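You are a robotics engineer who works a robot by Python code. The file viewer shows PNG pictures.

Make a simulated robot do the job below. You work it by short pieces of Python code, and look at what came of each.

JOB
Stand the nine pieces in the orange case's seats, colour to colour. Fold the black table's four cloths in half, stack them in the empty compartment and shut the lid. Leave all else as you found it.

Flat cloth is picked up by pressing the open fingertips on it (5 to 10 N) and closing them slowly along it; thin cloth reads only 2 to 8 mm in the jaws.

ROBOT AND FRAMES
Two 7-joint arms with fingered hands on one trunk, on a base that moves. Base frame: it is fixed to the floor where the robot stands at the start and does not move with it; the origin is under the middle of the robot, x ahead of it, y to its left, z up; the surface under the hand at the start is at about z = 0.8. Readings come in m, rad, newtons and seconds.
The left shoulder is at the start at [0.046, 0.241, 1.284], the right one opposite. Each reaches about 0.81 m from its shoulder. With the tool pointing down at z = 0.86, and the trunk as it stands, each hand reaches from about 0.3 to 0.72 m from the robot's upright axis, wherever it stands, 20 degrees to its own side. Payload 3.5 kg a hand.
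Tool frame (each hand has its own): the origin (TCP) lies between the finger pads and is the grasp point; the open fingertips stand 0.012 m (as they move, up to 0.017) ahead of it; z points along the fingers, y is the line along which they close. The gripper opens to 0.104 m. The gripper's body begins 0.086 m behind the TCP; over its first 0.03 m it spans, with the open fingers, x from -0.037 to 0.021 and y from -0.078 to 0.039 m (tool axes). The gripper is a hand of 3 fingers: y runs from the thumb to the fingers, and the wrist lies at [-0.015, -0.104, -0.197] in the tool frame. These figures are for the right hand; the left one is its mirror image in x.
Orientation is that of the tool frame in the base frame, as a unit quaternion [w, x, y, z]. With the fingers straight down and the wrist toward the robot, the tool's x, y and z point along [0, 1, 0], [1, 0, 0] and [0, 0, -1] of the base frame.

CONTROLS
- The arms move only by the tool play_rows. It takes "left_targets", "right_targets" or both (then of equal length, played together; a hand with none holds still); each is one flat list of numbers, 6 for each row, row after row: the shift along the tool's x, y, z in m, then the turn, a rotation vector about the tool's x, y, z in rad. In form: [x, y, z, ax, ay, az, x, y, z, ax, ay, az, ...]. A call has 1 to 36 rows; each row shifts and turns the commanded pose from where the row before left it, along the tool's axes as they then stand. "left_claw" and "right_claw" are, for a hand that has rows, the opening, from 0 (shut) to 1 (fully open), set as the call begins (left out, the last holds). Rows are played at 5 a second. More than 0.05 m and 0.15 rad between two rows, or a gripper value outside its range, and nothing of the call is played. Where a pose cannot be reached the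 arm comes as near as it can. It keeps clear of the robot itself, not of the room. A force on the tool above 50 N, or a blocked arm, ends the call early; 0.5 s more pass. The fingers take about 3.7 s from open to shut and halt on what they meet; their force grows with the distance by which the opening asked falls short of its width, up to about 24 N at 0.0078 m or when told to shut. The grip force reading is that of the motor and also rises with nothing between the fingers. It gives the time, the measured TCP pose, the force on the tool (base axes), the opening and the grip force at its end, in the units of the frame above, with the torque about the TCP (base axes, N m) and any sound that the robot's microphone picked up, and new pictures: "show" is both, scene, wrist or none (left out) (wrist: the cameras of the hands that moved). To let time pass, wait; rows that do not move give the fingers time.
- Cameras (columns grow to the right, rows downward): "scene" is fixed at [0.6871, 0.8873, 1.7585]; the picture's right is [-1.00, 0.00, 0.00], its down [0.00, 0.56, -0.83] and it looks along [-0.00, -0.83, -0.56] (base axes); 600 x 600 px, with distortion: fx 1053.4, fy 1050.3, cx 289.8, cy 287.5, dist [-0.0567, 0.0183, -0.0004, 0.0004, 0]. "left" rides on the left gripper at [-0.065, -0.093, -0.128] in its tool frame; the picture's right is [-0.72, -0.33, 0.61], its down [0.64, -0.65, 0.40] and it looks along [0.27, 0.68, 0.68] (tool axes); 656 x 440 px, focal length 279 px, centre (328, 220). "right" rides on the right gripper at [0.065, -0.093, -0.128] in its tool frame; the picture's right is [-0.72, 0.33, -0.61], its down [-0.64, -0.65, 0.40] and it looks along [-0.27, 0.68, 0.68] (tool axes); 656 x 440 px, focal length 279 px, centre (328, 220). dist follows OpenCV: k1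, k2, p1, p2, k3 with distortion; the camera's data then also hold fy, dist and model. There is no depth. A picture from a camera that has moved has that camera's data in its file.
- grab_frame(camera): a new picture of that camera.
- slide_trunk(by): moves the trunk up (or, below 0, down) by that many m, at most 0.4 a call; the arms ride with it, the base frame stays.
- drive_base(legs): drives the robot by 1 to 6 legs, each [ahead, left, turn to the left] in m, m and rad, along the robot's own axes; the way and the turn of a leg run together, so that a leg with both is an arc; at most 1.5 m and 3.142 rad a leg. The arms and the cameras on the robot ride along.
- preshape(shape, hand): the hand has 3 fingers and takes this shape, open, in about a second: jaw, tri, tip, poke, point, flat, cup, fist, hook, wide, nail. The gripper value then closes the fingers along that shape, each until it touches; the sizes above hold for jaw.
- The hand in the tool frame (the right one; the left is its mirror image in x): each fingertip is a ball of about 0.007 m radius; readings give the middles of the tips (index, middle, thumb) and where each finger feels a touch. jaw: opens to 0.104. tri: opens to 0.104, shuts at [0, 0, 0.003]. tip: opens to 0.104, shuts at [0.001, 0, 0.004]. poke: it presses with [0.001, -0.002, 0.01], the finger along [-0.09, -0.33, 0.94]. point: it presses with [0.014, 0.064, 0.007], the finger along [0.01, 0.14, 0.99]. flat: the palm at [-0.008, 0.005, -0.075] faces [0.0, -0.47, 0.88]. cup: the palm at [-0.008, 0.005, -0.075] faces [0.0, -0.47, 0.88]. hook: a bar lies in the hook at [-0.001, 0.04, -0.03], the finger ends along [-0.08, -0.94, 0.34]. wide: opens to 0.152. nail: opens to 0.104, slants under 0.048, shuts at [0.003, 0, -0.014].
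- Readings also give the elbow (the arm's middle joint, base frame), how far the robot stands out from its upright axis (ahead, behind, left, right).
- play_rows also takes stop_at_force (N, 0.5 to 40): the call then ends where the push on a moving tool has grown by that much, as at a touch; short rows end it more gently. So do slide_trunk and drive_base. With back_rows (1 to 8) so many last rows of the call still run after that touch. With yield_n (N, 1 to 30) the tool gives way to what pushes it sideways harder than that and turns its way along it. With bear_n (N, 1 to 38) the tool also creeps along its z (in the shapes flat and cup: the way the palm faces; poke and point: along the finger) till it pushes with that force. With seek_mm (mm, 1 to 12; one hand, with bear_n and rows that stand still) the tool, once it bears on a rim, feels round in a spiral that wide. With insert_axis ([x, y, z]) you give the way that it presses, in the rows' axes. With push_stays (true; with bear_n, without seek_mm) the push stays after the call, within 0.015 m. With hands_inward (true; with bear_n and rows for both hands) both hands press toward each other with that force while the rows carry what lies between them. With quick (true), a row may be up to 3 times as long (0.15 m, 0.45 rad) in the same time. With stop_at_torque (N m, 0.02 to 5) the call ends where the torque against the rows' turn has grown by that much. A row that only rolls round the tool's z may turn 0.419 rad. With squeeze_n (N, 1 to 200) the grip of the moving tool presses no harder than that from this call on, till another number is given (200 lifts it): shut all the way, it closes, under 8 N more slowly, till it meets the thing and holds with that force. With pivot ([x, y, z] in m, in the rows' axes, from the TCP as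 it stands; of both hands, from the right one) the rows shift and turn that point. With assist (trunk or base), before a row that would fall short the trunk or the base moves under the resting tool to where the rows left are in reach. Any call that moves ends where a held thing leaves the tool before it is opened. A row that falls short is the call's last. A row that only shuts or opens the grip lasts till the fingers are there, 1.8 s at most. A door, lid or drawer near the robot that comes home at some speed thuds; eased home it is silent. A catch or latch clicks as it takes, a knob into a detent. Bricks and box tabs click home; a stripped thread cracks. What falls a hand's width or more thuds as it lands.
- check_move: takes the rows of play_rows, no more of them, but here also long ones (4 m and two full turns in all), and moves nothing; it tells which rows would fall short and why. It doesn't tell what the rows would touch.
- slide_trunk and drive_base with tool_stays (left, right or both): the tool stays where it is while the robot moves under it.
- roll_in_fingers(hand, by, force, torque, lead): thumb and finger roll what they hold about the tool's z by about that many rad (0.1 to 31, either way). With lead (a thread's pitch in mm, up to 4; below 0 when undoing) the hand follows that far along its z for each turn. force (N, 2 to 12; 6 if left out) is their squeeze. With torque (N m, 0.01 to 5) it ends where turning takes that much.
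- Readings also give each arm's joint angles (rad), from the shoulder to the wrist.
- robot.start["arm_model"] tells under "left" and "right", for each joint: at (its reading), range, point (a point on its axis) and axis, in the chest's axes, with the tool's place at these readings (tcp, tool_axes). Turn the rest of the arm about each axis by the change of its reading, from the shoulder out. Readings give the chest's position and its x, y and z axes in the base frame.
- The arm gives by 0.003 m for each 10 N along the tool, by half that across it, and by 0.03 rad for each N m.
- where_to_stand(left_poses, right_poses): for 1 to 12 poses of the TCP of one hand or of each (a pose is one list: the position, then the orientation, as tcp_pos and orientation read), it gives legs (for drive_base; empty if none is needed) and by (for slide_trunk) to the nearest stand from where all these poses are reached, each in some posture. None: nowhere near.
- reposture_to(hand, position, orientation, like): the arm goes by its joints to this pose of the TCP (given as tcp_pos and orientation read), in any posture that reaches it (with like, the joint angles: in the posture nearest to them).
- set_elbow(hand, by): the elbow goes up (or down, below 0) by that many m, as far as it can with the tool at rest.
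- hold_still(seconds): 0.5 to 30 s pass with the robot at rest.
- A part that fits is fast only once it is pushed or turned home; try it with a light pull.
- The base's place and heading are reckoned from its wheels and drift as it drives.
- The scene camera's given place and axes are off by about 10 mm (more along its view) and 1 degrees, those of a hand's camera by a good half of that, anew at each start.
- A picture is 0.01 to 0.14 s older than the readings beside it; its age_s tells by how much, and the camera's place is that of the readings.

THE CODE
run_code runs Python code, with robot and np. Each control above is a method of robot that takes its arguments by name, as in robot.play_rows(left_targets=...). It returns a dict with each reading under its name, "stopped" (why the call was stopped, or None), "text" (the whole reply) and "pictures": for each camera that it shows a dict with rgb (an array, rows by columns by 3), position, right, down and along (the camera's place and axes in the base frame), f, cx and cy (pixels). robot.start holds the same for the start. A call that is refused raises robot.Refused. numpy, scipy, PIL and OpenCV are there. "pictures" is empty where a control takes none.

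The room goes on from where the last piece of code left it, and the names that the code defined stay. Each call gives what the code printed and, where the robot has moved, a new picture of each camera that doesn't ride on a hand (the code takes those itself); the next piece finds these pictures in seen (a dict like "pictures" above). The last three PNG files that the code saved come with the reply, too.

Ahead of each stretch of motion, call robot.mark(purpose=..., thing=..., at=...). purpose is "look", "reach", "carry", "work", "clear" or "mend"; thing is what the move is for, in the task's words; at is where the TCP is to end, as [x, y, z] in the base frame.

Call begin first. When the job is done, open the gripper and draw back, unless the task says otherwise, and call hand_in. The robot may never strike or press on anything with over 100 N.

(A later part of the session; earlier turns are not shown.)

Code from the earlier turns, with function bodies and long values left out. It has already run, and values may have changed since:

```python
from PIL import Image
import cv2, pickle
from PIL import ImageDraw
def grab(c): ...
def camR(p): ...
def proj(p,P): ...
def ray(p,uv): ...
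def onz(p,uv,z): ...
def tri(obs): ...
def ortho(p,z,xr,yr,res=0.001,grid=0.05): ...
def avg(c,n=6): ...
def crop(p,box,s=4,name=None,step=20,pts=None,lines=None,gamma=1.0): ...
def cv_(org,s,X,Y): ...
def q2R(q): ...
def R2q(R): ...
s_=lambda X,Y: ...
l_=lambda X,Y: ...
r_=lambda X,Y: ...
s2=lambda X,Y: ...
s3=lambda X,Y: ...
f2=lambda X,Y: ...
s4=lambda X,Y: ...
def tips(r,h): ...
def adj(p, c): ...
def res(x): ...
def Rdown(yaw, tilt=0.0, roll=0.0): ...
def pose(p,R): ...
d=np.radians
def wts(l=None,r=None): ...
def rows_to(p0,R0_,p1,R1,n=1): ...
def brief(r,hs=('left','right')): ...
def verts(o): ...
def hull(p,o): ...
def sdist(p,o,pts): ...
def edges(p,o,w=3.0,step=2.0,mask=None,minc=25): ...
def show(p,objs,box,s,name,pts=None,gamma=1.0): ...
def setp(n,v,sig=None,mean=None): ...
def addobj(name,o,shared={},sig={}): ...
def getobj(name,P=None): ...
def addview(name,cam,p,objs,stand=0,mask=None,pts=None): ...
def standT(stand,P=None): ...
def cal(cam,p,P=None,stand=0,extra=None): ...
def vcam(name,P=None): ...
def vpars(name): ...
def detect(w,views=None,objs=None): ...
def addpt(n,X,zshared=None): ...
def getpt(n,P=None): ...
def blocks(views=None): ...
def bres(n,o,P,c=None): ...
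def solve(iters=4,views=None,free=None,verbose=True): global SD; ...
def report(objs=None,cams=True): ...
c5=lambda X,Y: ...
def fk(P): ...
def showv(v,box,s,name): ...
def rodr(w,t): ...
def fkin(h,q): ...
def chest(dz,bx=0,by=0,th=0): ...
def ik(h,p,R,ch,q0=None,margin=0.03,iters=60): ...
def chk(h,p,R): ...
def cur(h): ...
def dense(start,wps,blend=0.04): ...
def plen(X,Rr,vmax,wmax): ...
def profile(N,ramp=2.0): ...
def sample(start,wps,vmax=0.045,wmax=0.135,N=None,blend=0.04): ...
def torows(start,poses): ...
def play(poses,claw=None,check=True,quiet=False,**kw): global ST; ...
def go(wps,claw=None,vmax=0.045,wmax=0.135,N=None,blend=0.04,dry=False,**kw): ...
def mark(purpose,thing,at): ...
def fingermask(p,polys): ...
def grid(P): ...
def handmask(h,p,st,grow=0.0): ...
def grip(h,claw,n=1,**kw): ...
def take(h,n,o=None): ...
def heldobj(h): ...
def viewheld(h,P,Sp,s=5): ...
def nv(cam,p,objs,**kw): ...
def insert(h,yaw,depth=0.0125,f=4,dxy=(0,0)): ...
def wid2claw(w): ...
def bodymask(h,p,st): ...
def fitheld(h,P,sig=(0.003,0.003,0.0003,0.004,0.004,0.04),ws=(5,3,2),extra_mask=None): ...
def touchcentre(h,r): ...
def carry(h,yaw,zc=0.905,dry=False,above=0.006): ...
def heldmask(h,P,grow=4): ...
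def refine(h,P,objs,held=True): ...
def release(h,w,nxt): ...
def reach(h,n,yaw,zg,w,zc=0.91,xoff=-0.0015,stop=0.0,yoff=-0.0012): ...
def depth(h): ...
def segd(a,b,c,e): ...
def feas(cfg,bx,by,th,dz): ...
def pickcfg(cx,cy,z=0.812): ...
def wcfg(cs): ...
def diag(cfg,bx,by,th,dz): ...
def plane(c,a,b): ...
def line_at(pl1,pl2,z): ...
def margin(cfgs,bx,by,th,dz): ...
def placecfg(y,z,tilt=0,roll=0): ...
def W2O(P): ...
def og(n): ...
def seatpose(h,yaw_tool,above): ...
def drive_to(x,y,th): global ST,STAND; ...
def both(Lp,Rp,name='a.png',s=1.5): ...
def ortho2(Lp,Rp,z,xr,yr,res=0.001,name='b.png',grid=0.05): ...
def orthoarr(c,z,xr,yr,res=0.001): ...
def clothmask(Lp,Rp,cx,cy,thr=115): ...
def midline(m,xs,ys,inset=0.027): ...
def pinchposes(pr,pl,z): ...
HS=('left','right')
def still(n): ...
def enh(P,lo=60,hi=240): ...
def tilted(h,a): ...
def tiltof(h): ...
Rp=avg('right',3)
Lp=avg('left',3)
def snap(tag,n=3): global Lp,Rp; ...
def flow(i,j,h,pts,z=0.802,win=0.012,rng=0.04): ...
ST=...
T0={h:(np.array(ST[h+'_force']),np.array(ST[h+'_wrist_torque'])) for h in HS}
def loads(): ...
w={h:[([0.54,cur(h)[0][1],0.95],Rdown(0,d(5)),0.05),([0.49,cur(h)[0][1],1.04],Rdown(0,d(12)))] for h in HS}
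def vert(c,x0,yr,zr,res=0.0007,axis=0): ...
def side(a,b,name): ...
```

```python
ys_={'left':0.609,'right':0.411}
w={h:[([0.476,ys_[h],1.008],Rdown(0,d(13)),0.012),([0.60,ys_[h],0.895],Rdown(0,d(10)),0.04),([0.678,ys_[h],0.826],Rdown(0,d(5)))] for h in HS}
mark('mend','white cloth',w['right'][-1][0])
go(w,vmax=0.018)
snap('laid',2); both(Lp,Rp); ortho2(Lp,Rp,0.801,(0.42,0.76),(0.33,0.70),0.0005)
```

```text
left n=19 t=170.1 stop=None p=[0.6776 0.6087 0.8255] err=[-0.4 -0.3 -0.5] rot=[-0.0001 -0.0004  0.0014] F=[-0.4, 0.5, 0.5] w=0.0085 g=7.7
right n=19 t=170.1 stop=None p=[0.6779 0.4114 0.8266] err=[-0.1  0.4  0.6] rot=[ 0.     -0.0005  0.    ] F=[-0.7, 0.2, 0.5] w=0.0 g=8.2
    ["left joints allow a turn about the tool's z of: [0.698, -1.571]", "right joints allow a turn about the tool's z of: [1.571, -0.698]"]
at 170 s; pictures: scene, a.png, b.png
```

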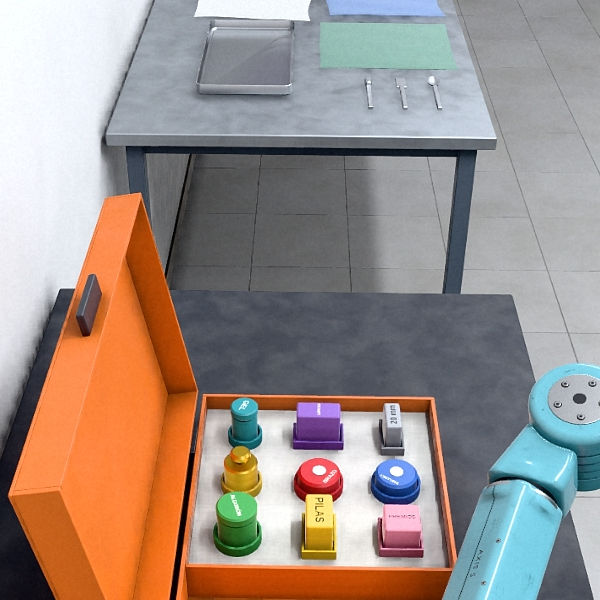

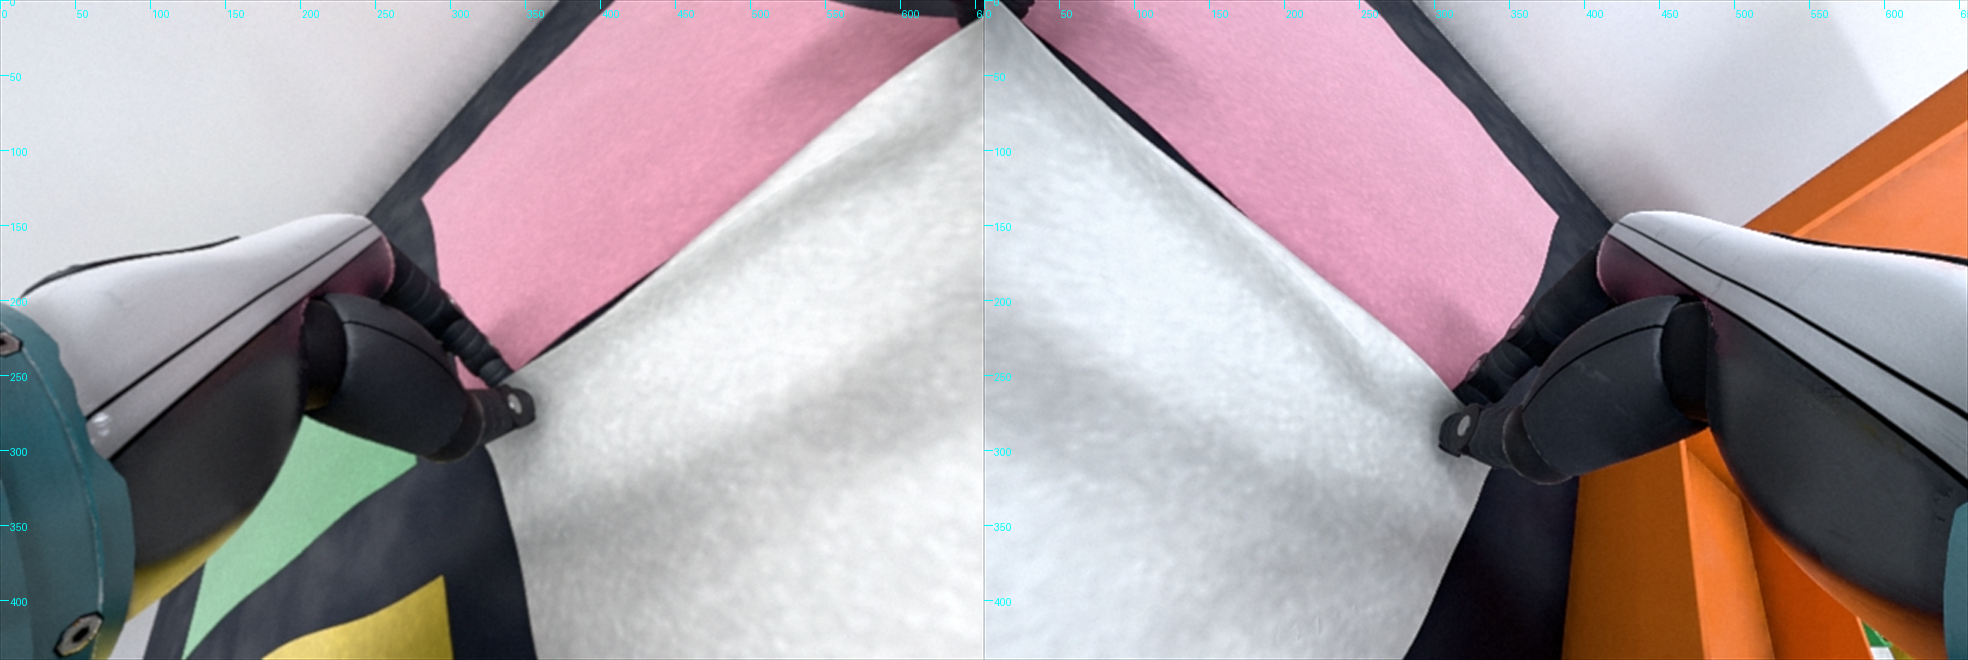

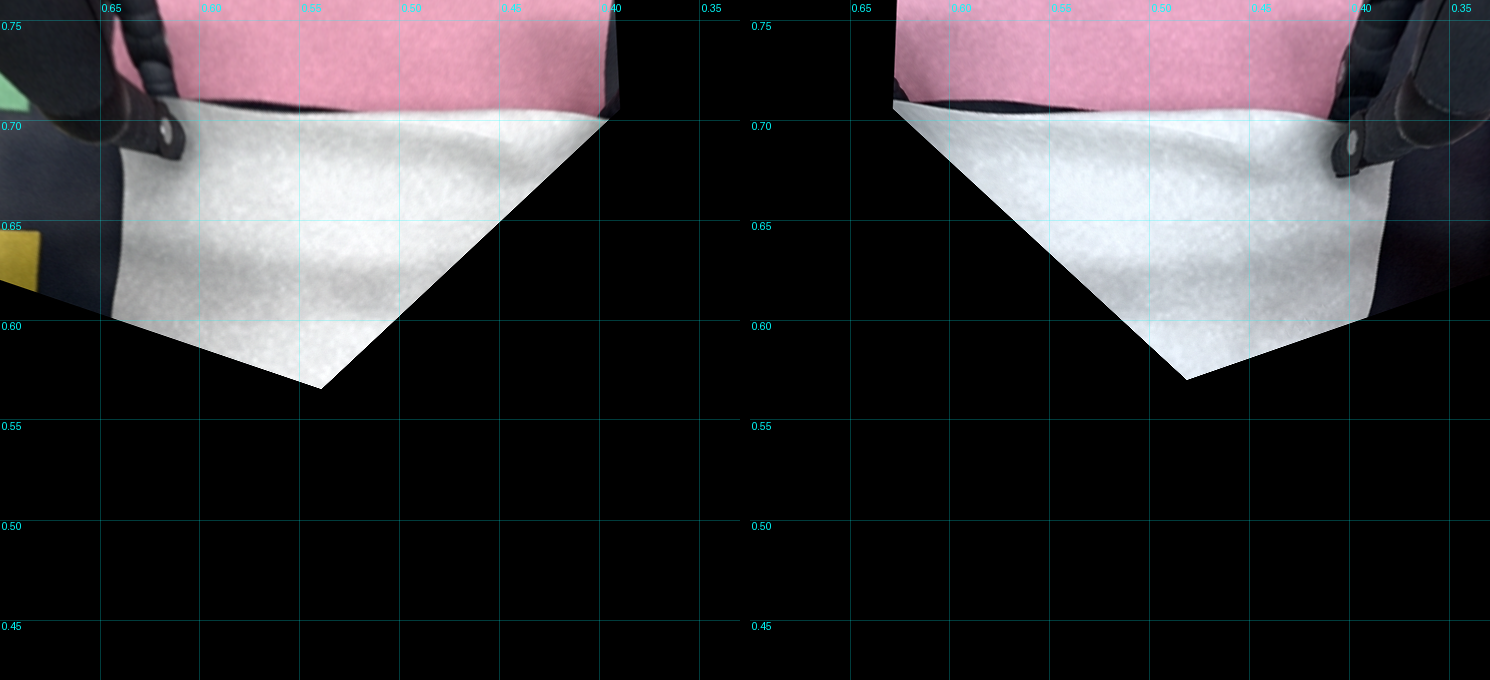

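```python
mark('mend','white cloth',[0.575,0.411,0.93])
play(still(1),claw={h:0.25 for h in HS},check=False,quiet=True)
w={h:[(cur(h)[0]+[0,0,0.06],cur(h)[1],0.03),([0.565,ys_[h],0.93],Rdown(0))] for h in HS}
go(w,claw={h:0.45 for h in HS},vmax=0.03)
snap('over',4); both(Lp,Rp); ortho2(enh(Lp),enh(Rp),0.801,(0.42,0.76),(0.33,0.70),0.0005); print(ST['left_fingertips'],ST['right_fingertips'])
```

```text
left n=8 t=173.6 stop=None p=[0.5654 0.6097 0.9303] err=[0.4 0.7 0.3] rot=[ 0.      0.0028 -0.    ] F=[0.5, 0.7, 0.0] w=0.046 g=0.0
right n=8 t=173.6 stop=None p=[0.5653 0.4107 0.9296] err=[ 0.3 -0.3 -0.4] rot=[ 0.0014 -0.0014 -0.0014] F=[-0.1, 0.3, -0.1] w=0.0463 g=0.1
    ["left joints allow a turn about the tool's z of: [3.84, -1.92]", "right joints allow a turn about the tool's z of: [1.92, -3.84]"]
[[0.0002, 0.0298, 0.0038], [0.0087, -0.003, -0.0485], [0.0002, -0.0309, 0.0021]] [[0.0001, 0.03, 0.004], [-0.009, -0.0033, -0.0468], [0.0002, -0.0309, 0.0028]]
at 174 s; pictures: scene, a.png, b.png
```

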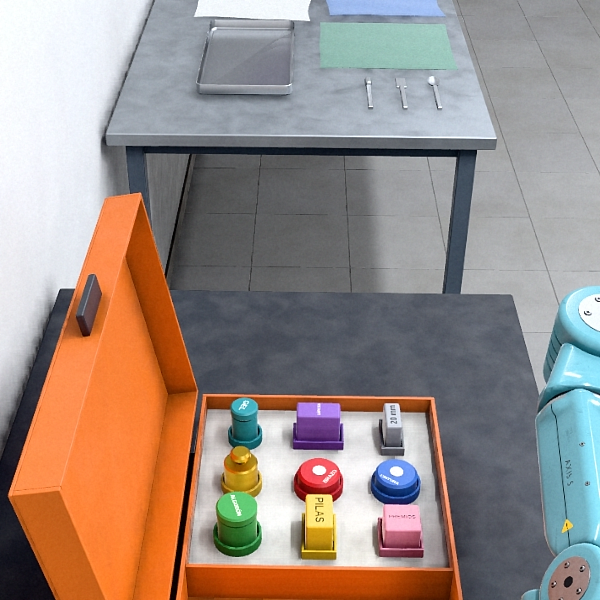

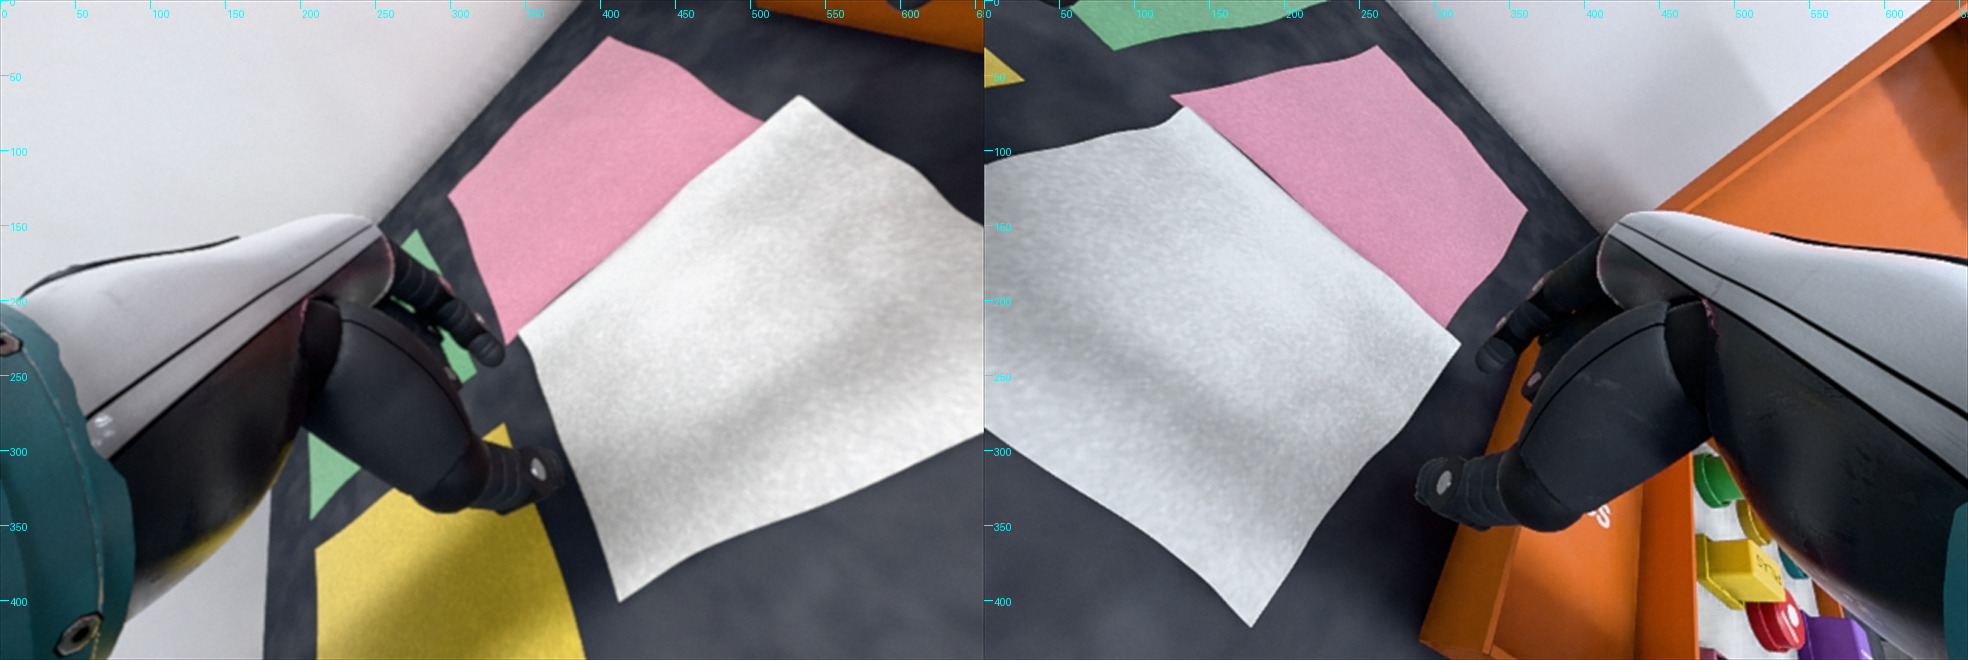

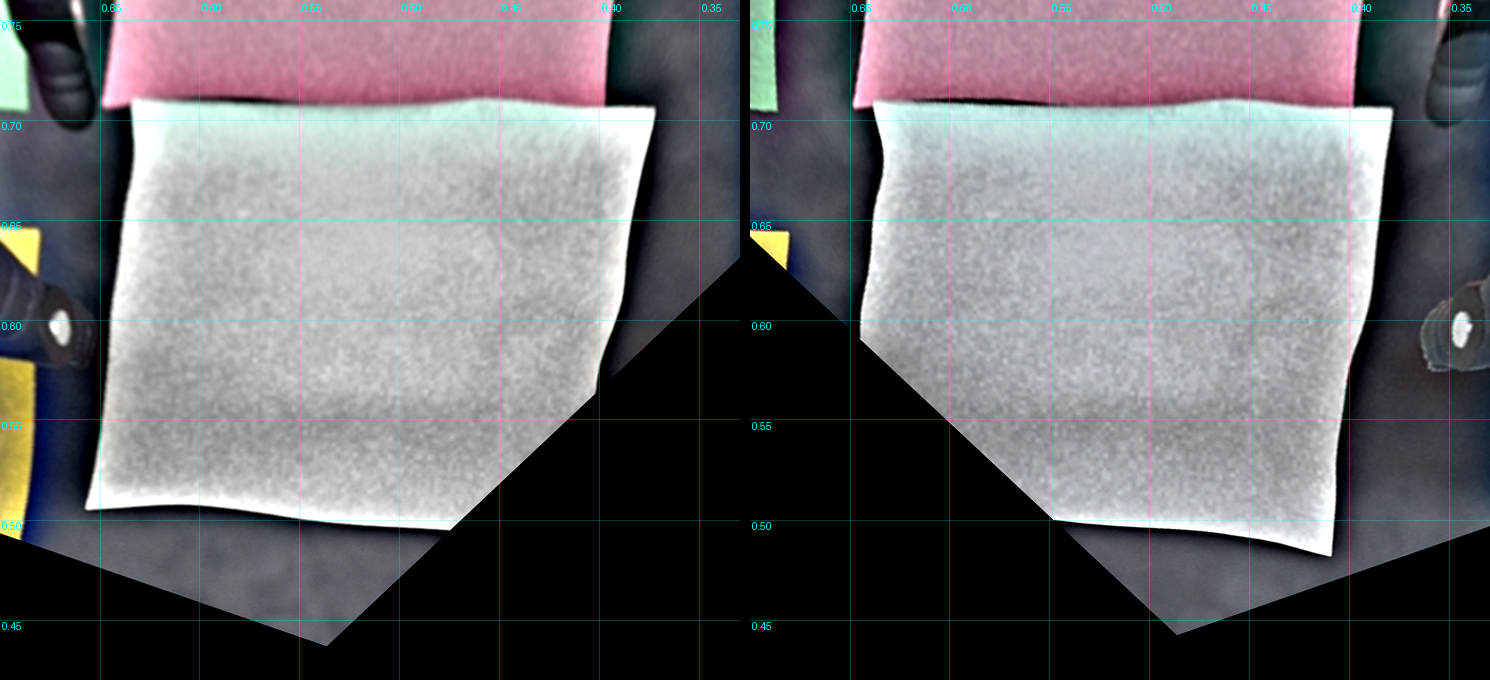

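```python
def pinchposes(pr,pl,z,tilt=0.008):
    e=np.array(pl)-np.array(pr); yaw=np.arctan2(e[1],e[0])-np.pi/2; R=Rdown(yaw,tilt)
    return {'right':(np.r_[pr,z],R),'left':(np.r_[pl,z],R)}
def pinch(thing,pr,pl,claw=0.38,tilt=0.008,N=8,purpose='reach'):
    global T0
    PP=pinchposes(pr,pl,0.8155,tilt)
    mark(purpose,thing,PP['right'][0])
    go({h:[(p+[0,0,0.035],R,0.025),(p,R)] for h,(p,R) in PP.items()},claw={h:claw for h in HS},vmax=0.03,N=N)
    T0={h:(np.array(ST[h+'_force']),np.array(ST[h+'_wrist_torque'])) for h in HS}
    mark('work',thing,PP['right'][0]-[0,0,0.004])
    play(still(5),check=False,bear_n=6); loads()
    snap('pressed',2)
def shut():
    play(still(10),claw={h:0 for h in HS},check=False,bear_n=6,squeeze_n=7.5); loads()
    snap('closed'); both(Lp,Rp)
pinch('white cloth',[0.6155,0.418],[0.6355,0.612],tilt=0.02)
both(Lp,Rp,'c.png')
shut(); ortho2(Lp,Rp,0.801,(0.48,0.76),(0.33,0.70),0.0005)
```

```text
right n=8 t=175.5 stop=None p=[0.6154 0.4185 0.8156] err=[-0.1  0.5  0.1] rot=[-0.0019  0.0003  0.0065] F=[-0.3, 0.4, 0.4] w=0.0406 g=0.2
left n=8 t=175.5 stop=None p=[0.6353 0.6104 0.8152] err=[-0.2 -1.6 -0.3] rot=[-0.0004 -0.0012 -0.0048] F=[0.4, 0.6, 0.4] w=0.0387 g=0.1
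    ["left joints allow a turn about the tool's z of: [0.698, -1.92]", "right joints allow a turn about the tool's z of: [2.094, -0.873]"]
left n=5 t=177.0 stop=None p=[0.6357 0.6109 0.8131] err=[ 0.4  0.5 -2.1] rot=[ 0.0002  0.0028 -0.    ] F=[0.5, 0.6, 6.5] w=0.0374 g=0.0
right n=5 t=177.0 stop=None p=[0.6152 0.4192 0.8127] err=[-0.2  0.7 -2.9] rot=[0.0043 0.0012 0.    ] F=[-0.9, 0.0, 6.8] w=0.04 g=0.1
    ['left_mean force: [0.09, 0.71, 4.61]', 'right_mean force: [-0.63, 0.11, 4.46]', "left joints allow a turn about the tool's z of: [0.698, -1.92]", "right joints allow a turn about the tool's z of: [1.92, -0.873]"]
  left dF [0.1 0.  6.1] dT [0.08 0.22 0.02] [[0.0001, 0.0267, 0.0046], [0.0087, -0.0032, -0.047], [0.0004, -0.0268, 0.0032]] None (0.0184, -0.0004)
  right dF [-0.6 -0.4  6.4] dT [0.04 0.1  0.  ] [[-0.0001, 0.0274, 0.0036], [-0.0086, -0.004, -0.0469], [0.0001, -0.0284, 0.0027]] None (0.0183, 0.0023)
left n=10 t=180.3 stop=stopped in row 4 (right hand): the held thing left the tool; the commanded pose is now the measured one p=[0.6351 0.6104 0.8119] err=[-0.6 -0.5 -1.2] rot=[-0.0013  0.0015 -0.0028] F=[-0.7, 0.8, 1.4] w=0.0054 g=7.5
right n=10 t=180.3 stop=stopped in row 4 (right hand): the held thing left the tool; the commanded pose is now the measured one p=[0.6148 0.4194 0.8122] err=[-0.4  0.2 -0.5] rot=[-0.0013  0.0015 -0.    ] F=[-1.9, 0.4, 2.2] w=0.0 g=7.6
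    ['left_mean force: [-2.98, 1.18, 7.07]', 'left_touch: [-, -, [-0.003, -0.0196, 0.0122]]', 'right_mean force: [-2.61, 0.63, 4.49]', "left joints allow a turn about the tool's z of: [0.698, -1.92]", "right joints allow a turn about the tool's z of: [1.92, -0.873]", 'stopped in row 4 (right hand): the held thing left the tool; the commanded pose is now the measured one']
  left dF [-1.1  0.2  1. ] dT [-0.02 -0.01  0.01] [[-0.0024, -0.0014, 0.0021], [0.0091, -0.0019, -0.0581], [-0.0006, -0.0159, 0.0018]] [None, None, [-0.003, -0.0196, 0.0122]] (0.0171, -0.0019)
  right dF [-1.6  0.   1.8] dT [ 0.03  0.03 -0.01] [[0.0034, -0.0061, 0.001], [-0.0092, -0.0035, -0.0513], [0.0002, -0.0163, 0.003]] None (0.017, 0.0008)
at 180 s; pictures: scene, c.png, a.png, b.png
```

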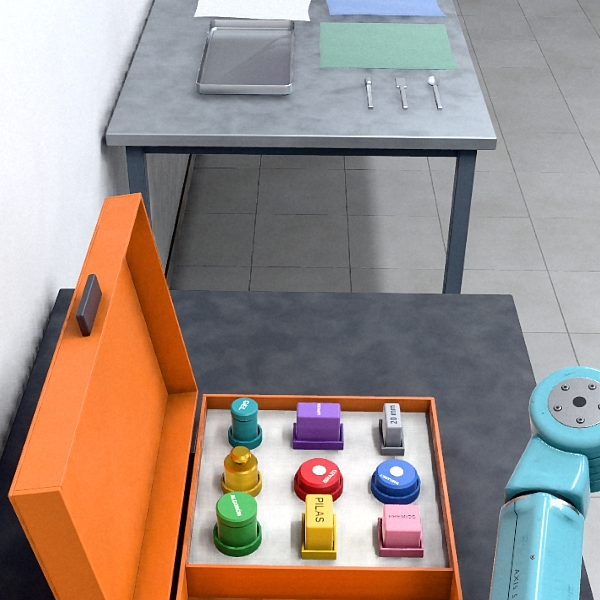

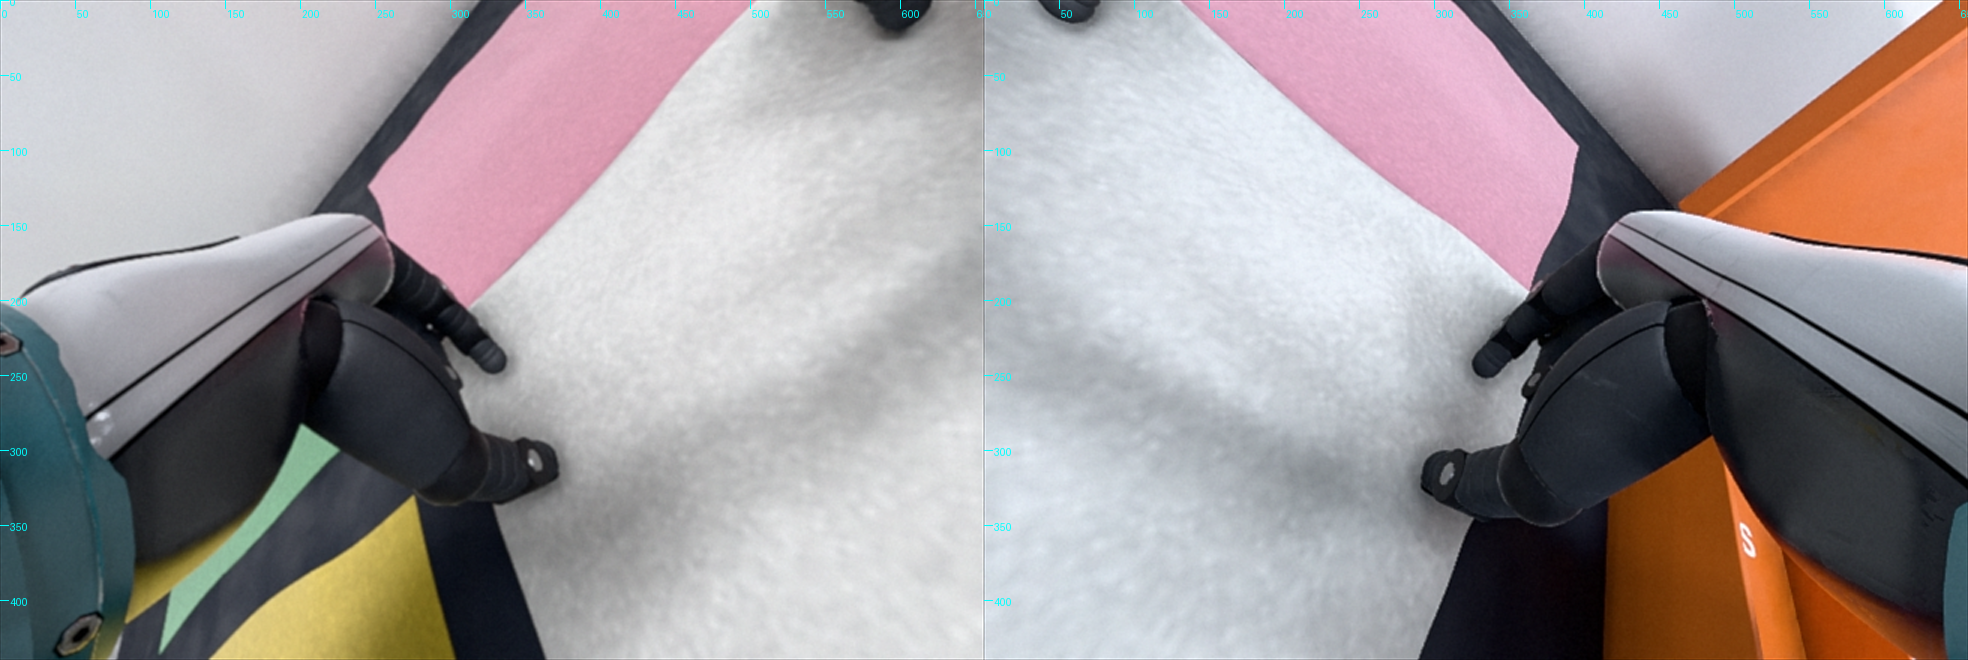

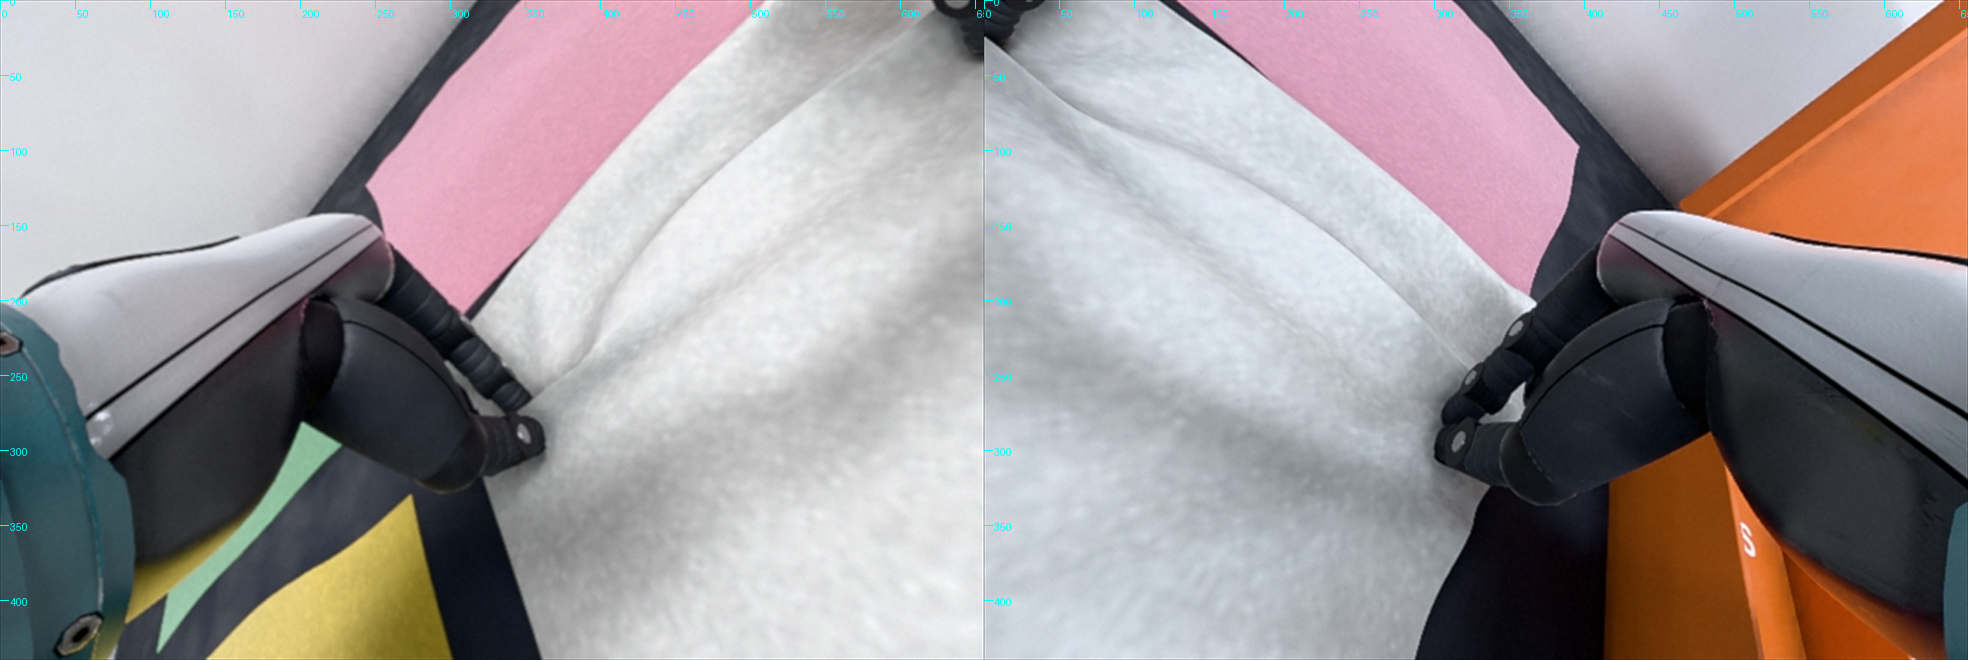

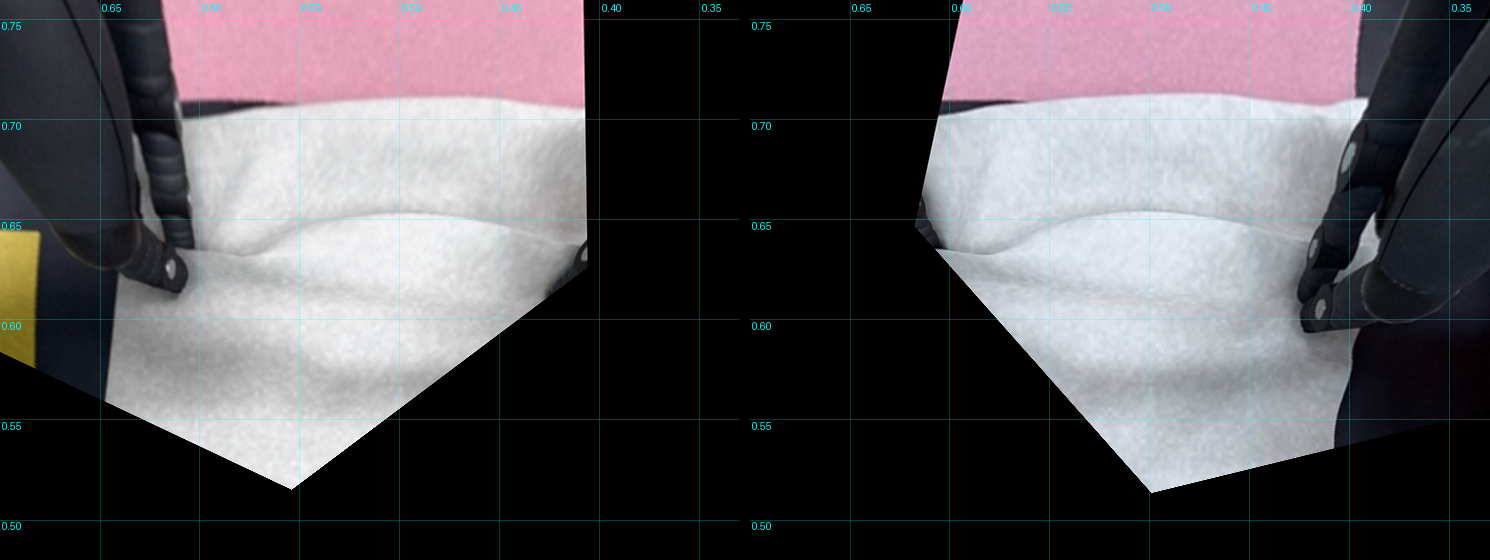

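```python
def cop(h):
    R=cur(h)[1]; F=R.T@(np.array(ST[h+'_force'])-T0[h][0]); T=R.T@(np.array(ST[h+'_wrist_torque'])-T0[h][1])
    # contact at z=0.012: Tx = y*Fz - z*Fy
    return (T[0]+0.012*F[1])/F[2] if abs(F[2])>1.5 else 0.0
def balance(hs,f,tol=0.010,tries=2):
    for k in range(tries):
        c={h:cop(h) for h in hs}; print('  centre of pressure',{h:round(v,4) for h,v in c.items()})
        if all(abs(v)<tol for v in c.values()): return
        play({h:[tilted(h,np.clip(c[h]*0.42,-0.012,0.012) if abs(c[h])>=tol*0.6 else 0)]*2 for h in hs},check=False,bear_n=f,quiet=True)
    print('  centre of pressure',{h:round(cop(h),4) for h in hs})
h='right'; p,R=cur(h); yw=np.arctan2(R[1,1],R[0,1]); Rn=Rdown(yw,0.008); pn=np.array([0.627,0.419,0.8155])
mark('mend','white cloth',pn)
go({h:[(p+[0,0,0.022],Rn)]},vmax=0.012,quiet=True)
go({h:[(pn+[0,0,0.02],Rn,0.005),(pn,Rn)]},claw={h:0.36},vmax=0.005,N=9)
T0[h]=(np.array(ST[h+'_force']),np.array(ST[h+'_wrist_torque']))
play({h:[cur(h)]*5},check=False,bear_n=7); balance([h],7); loads()
snap('pressed',2); both(Lp,Rp,'c.png'); ortho2(Lp,Rp,0.801,(0.48,0.76),(0.33,0.70),0.0005)
```

```text
right n=9 t=183.9 stop=None p=[0.6271 0.419  0.8156] err=[0.1 0.  0.1] rot=[-0.0011 -0.0019 -0.0013] F=[-0.6, 0.3, 0.4] w=0.0374 g=0.1
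    ['left_touch: [-, -, [-0.0036, -0.02, 0.0124]]', "right joints allow a turn about the tool's z of: [1.745, -0.873]"]
right n=5 t=185.4 stop=None p=[0.628  0.4194 0.812 ] err=[ 0.9  0.4 -3.6] rot=[0.0001 0.0028 0.0013] F=[-1.0, 0.1, 7.0] w=0.0381 g=0.0
    ['left_mean force: [-0.64, 0.44, 2.25]', 'left_touch: [-, -, [-0.0029, -0.0184, 0.0124]]', 'right_mean force: [-0.86, 0.16, 5.27]', "right joints allow a turn about the tool's z of: [1.745, -0.873]"]
  centre of pressure {'right': np.float64(-0.0348)}
  centre of pressure {'right': np.float64(-0.036)}
  centre of pressure {'right': np.float64(0.0323)}
  left dF [-2.2  0.5  2.5] dT [ 0.04 -0.02  0.04] [[-0.0048, -0.0009, 0.0029], [0.0091, -0.0019, -0.0581], [0.0002, -0.0149, 0.0031]] [None, None, [-0.004, -0.0188, 0.0119]] (0.0156, -0.0006)
  right dF [0.4 0.2 3.9] dT [-0.01 -0.13 -0.01] [[-0.0006, 0.0253, 0.0047], [-0.0094, -0.003, -0.0469], [0.0011, -0.0257, 0.0018]] [[0.0036, 0.0282, 0.0119], None, None] (-0.0071, 0.0011)
at 187 s; pictures: scene, c.png, b.png
```

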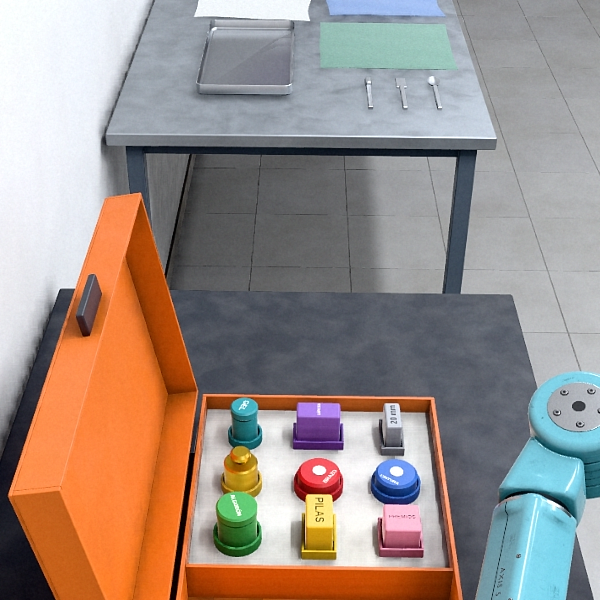

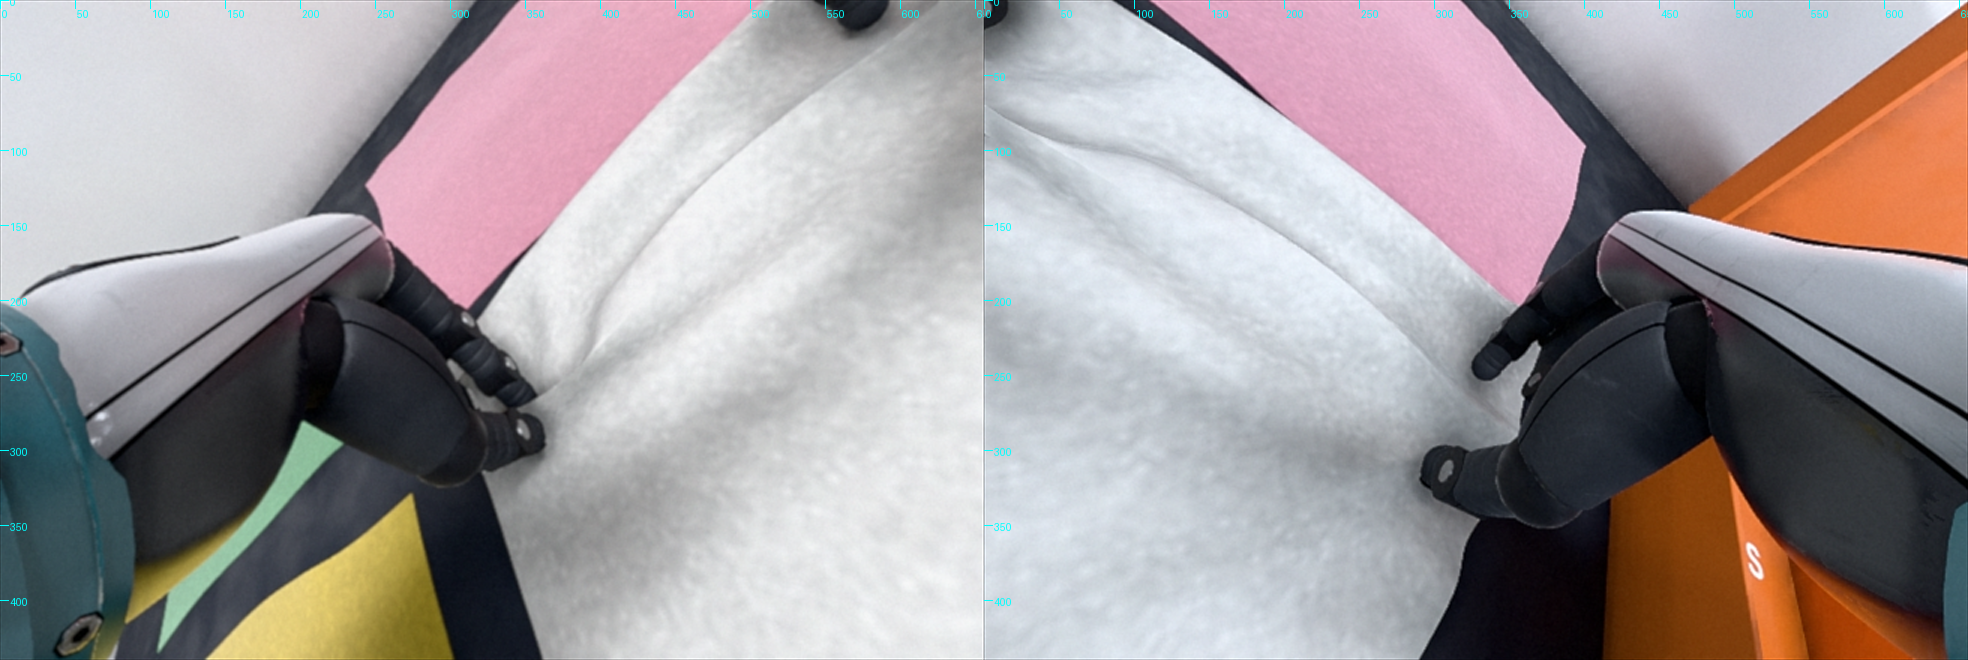

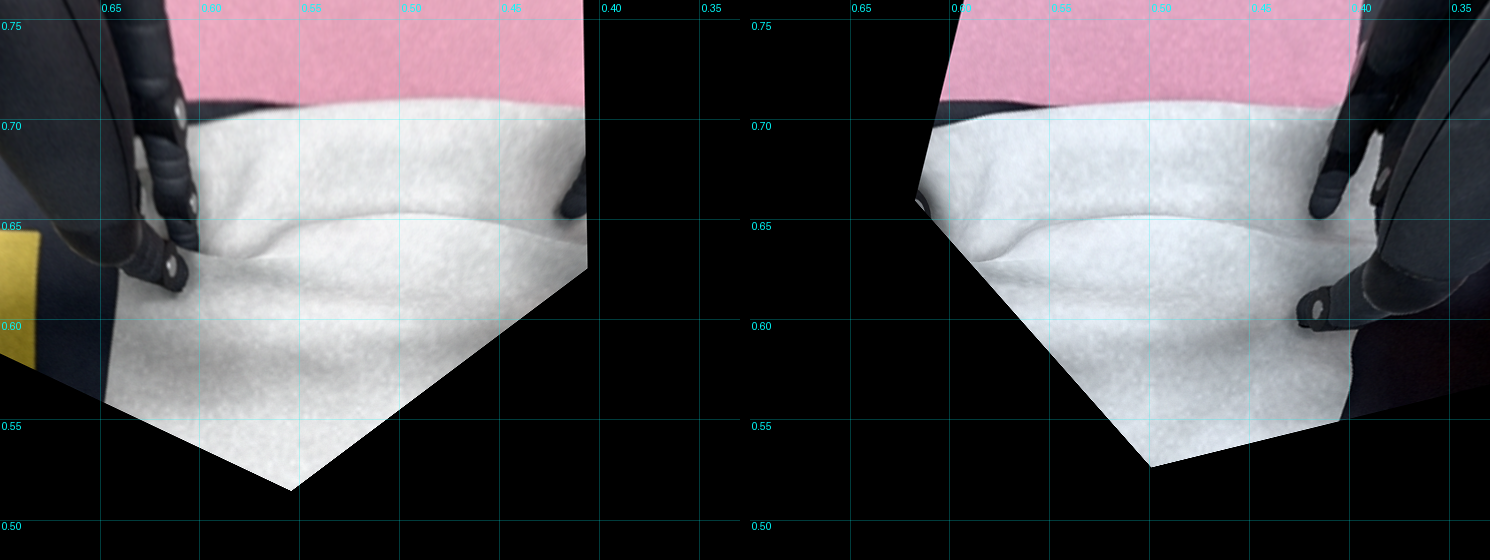

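```python
h='right'
play({h:[tilted(h,0.005)]*3},check=False,bear_n=8,quiet=True); print(cop(h))
play({h:[cur(h)]*9},claw={h:0},check=False,bear_n=8,squeeze_n=7.5); loads()
snap('closed'); both(Lp,Rp); ortho2(Lp,Rp,0.801,(0.48,0.76),(0.33,0.70),0.0005)
```

```text
-0.0007806168852950521
right n=9 t=190.2 stop=None p=[0.6306 0.4188 0.8109] err=[ 1.3 -0.7 -0.8] rot=[-0.0015 -0.0013 -0.0013] F=[4.7, -0.3, 8.1] w=0.0147 g=7.3
    ['left_mean force: [-1.56, 0.97, 3.16]', 'left_touch: [-, -, [-0.0041, -0.0182, 0.0117]]', 'right_mean force: [3.89, -0.01, 7.65]', 'right_touch: [[0.0043, 0.0123, 0.0104], -, -]', "right joints allow a turn about the tool's z of: [1.745, -0.873]"]
  left dF [-2.   0.4  3.2] dT [0.06 0.03 0.04] [[-0.0048, -0.0009, 0.0029], [0.0091, -0.0019, -0.0581], [0.0002, -0.0149, 0.0031]] [None, None, [-0.0041, -0.0182, 0.0117]] (0.0156, -0.0006)
  right dF [ 5.3 -0.6  7.7] dT [ 0.   -0.08 -0.03] [[0.002, 0.0113, 0.0024], [-0.0078, -0.0024, -0.059], [0.0007, -0.0064, 0.0]] [[0.0043, 0.0123, 0.0104], None, None] (-0.0001, 0.0028)
at 190 s; pictures: scene, a.png, b.png
```

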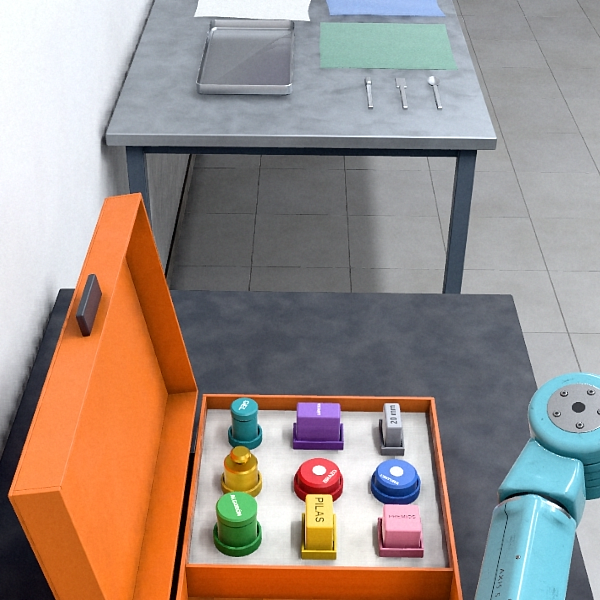

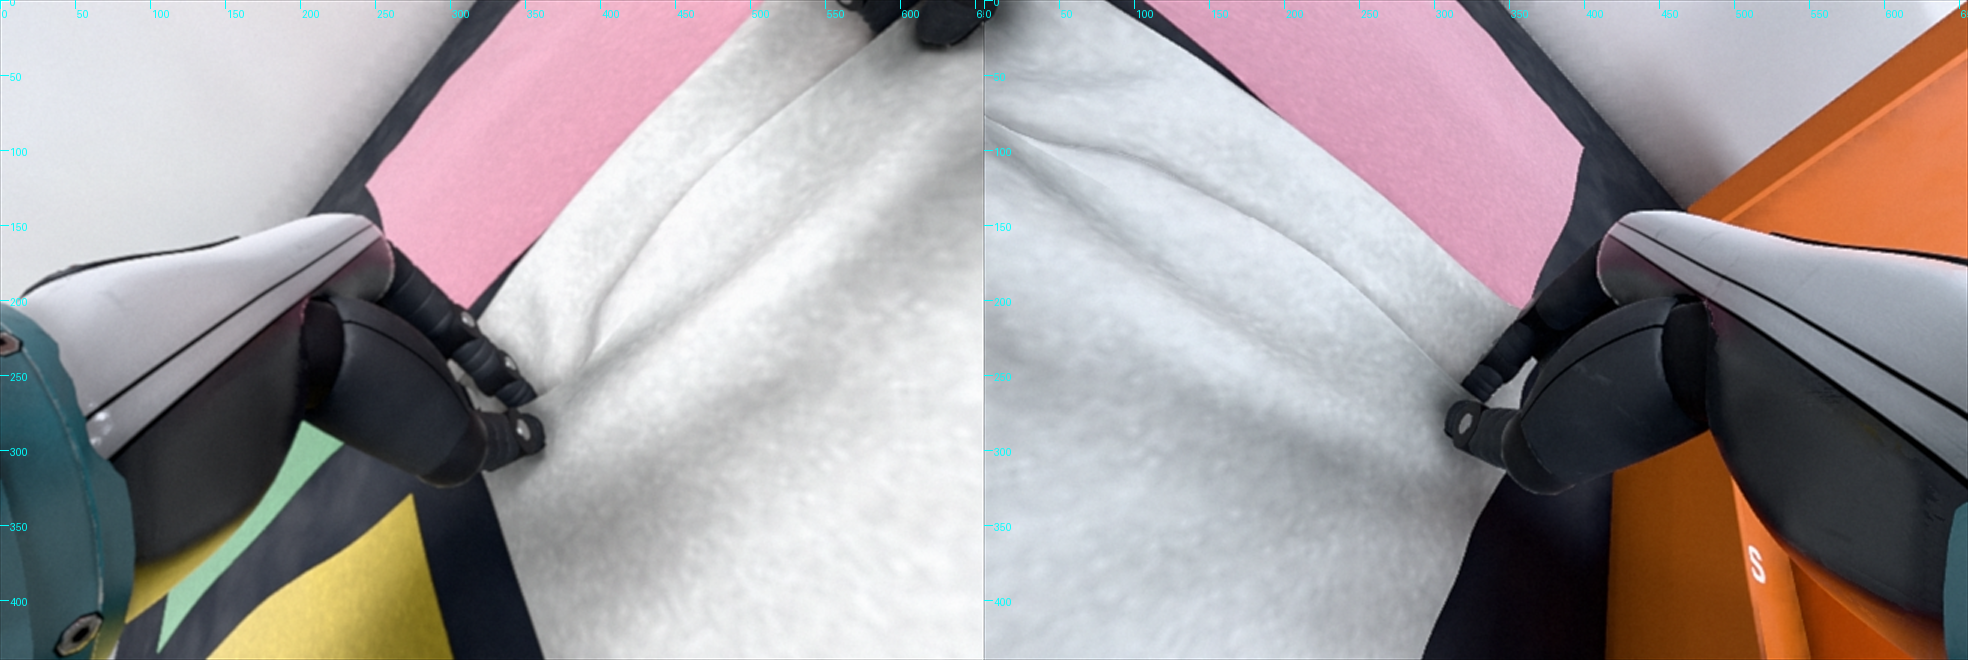

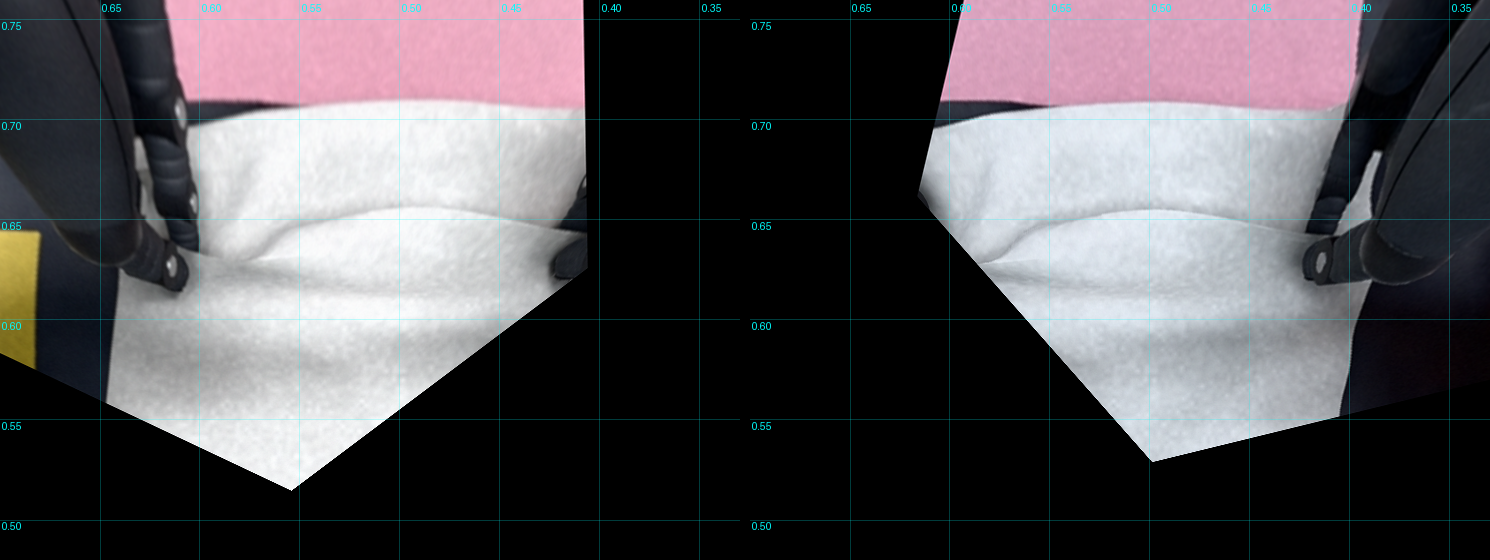

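```python
mark('carry','white cloth',cur('right')[0]+[0,0,0.05])
play(still(4),check=False,bear_n=1.5,squeeze_n=9); loads()
go({h:[(cur(h)[0]+[0,0,0.045],cur(h)[1])] for h in HS},vmax=0.01); loads()
snap('lifted'); both(Lp,Rp)
```

```text
left n=4 t=191.4 stop=None p=[0.6347 0.6098 0.8124] err=[ 0.  -0.6  0.2] rot=[-0.0015 -0.0013 -0.    ] F=[-0.7, -0.1, 2.0] w=0.0 g=8.7
right n=4 t=191.4 stop=None p=[0.6282 0.4184 0.8117] err=[-2.4 -0.4  0.8] rot=[-0.0008  0.0128  0.0014] F=[0.4, -0.2, 1.7] w=0.0079 g=8.9
    ['left_mean force: [-0.33, -0.27, 1.83]', 'left_touch: [-, -, [-0.0022, -0.0181, 0.0119]]', 'right_mean force: [1.86, 0.07, 4.05]', 'right_touch: [[0.0044, 0.0094, 0.0124], -, -]', "left joints allow a turn about the tool's z of: [0.698, -1.92]", "right joints allow a turn about the tool's z of: [1.745, -0.873]"]
  left dF [-1.1 -0.7  1.6] dT [0.04 0.04 0.03] [[-0.0069, -0.0032, 0.0024], [0.0091, -0.0019, -0.0581], [0.0011, -0.0144, 0.0028]] [None, None, [-0.0022, -0.0181, 0.0119]] (0.0171, -0.0019)
  right dF [ 1.  -0.5  1.3] dT [ 0.01 -0.06 -0.03] [[0.0012, 0.0077, 0.0034], [-0.0078, -0.0024, -0.059], [0.0017, -0.006, 0.0013]] [[0.0044, 0.0094, 0.0124], None, None] (-0.0128, 0.0008)
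left n=7 t=193.2 stop=None p=[0.6351 0.61   0.857 ] err=[ 0.4  0.2 -0.4] rot=[-0.0002 -0.0028  0.    ] F=[0.1, 0.2, -0.6] w=0.0 g=9.4
right n=7 t=193.2 stop=None p=[0.6275 0.4184 0.8553] err=[-0.7  0.  -1.4] rot=[-0.0013  0.0015  0.    ] F=[-0.1, 0.8, -0.3] w=0.0066 g=9.0
    ["left joints allow a turn about the tool's z of: [2.094, -1.92]", "right joints allow a turn about the tool's z of: [1.92, -2.269]"]
  left dF [-0.3 -0.4 -1. ] dT [-0.04 -0.11  0.01] [[-0.007, -0.0049, 0.0013], [0.0091, -0.0019, -0.0581], [0.0039, -0.0127, 0.0012]] None (0.0199, -0.0018)
  right dF [ 0.5  0.5 -0.7] dT [-0.01  0.04 -0.01] [[0.0012, 0.0077, 0.0034], [-0.0078, -0.0024, -0.059], [0.002, -0.0063, 0.0016]] None (-0.0141, -0.0007)
at 193 s; pictures: scene, a.png
```

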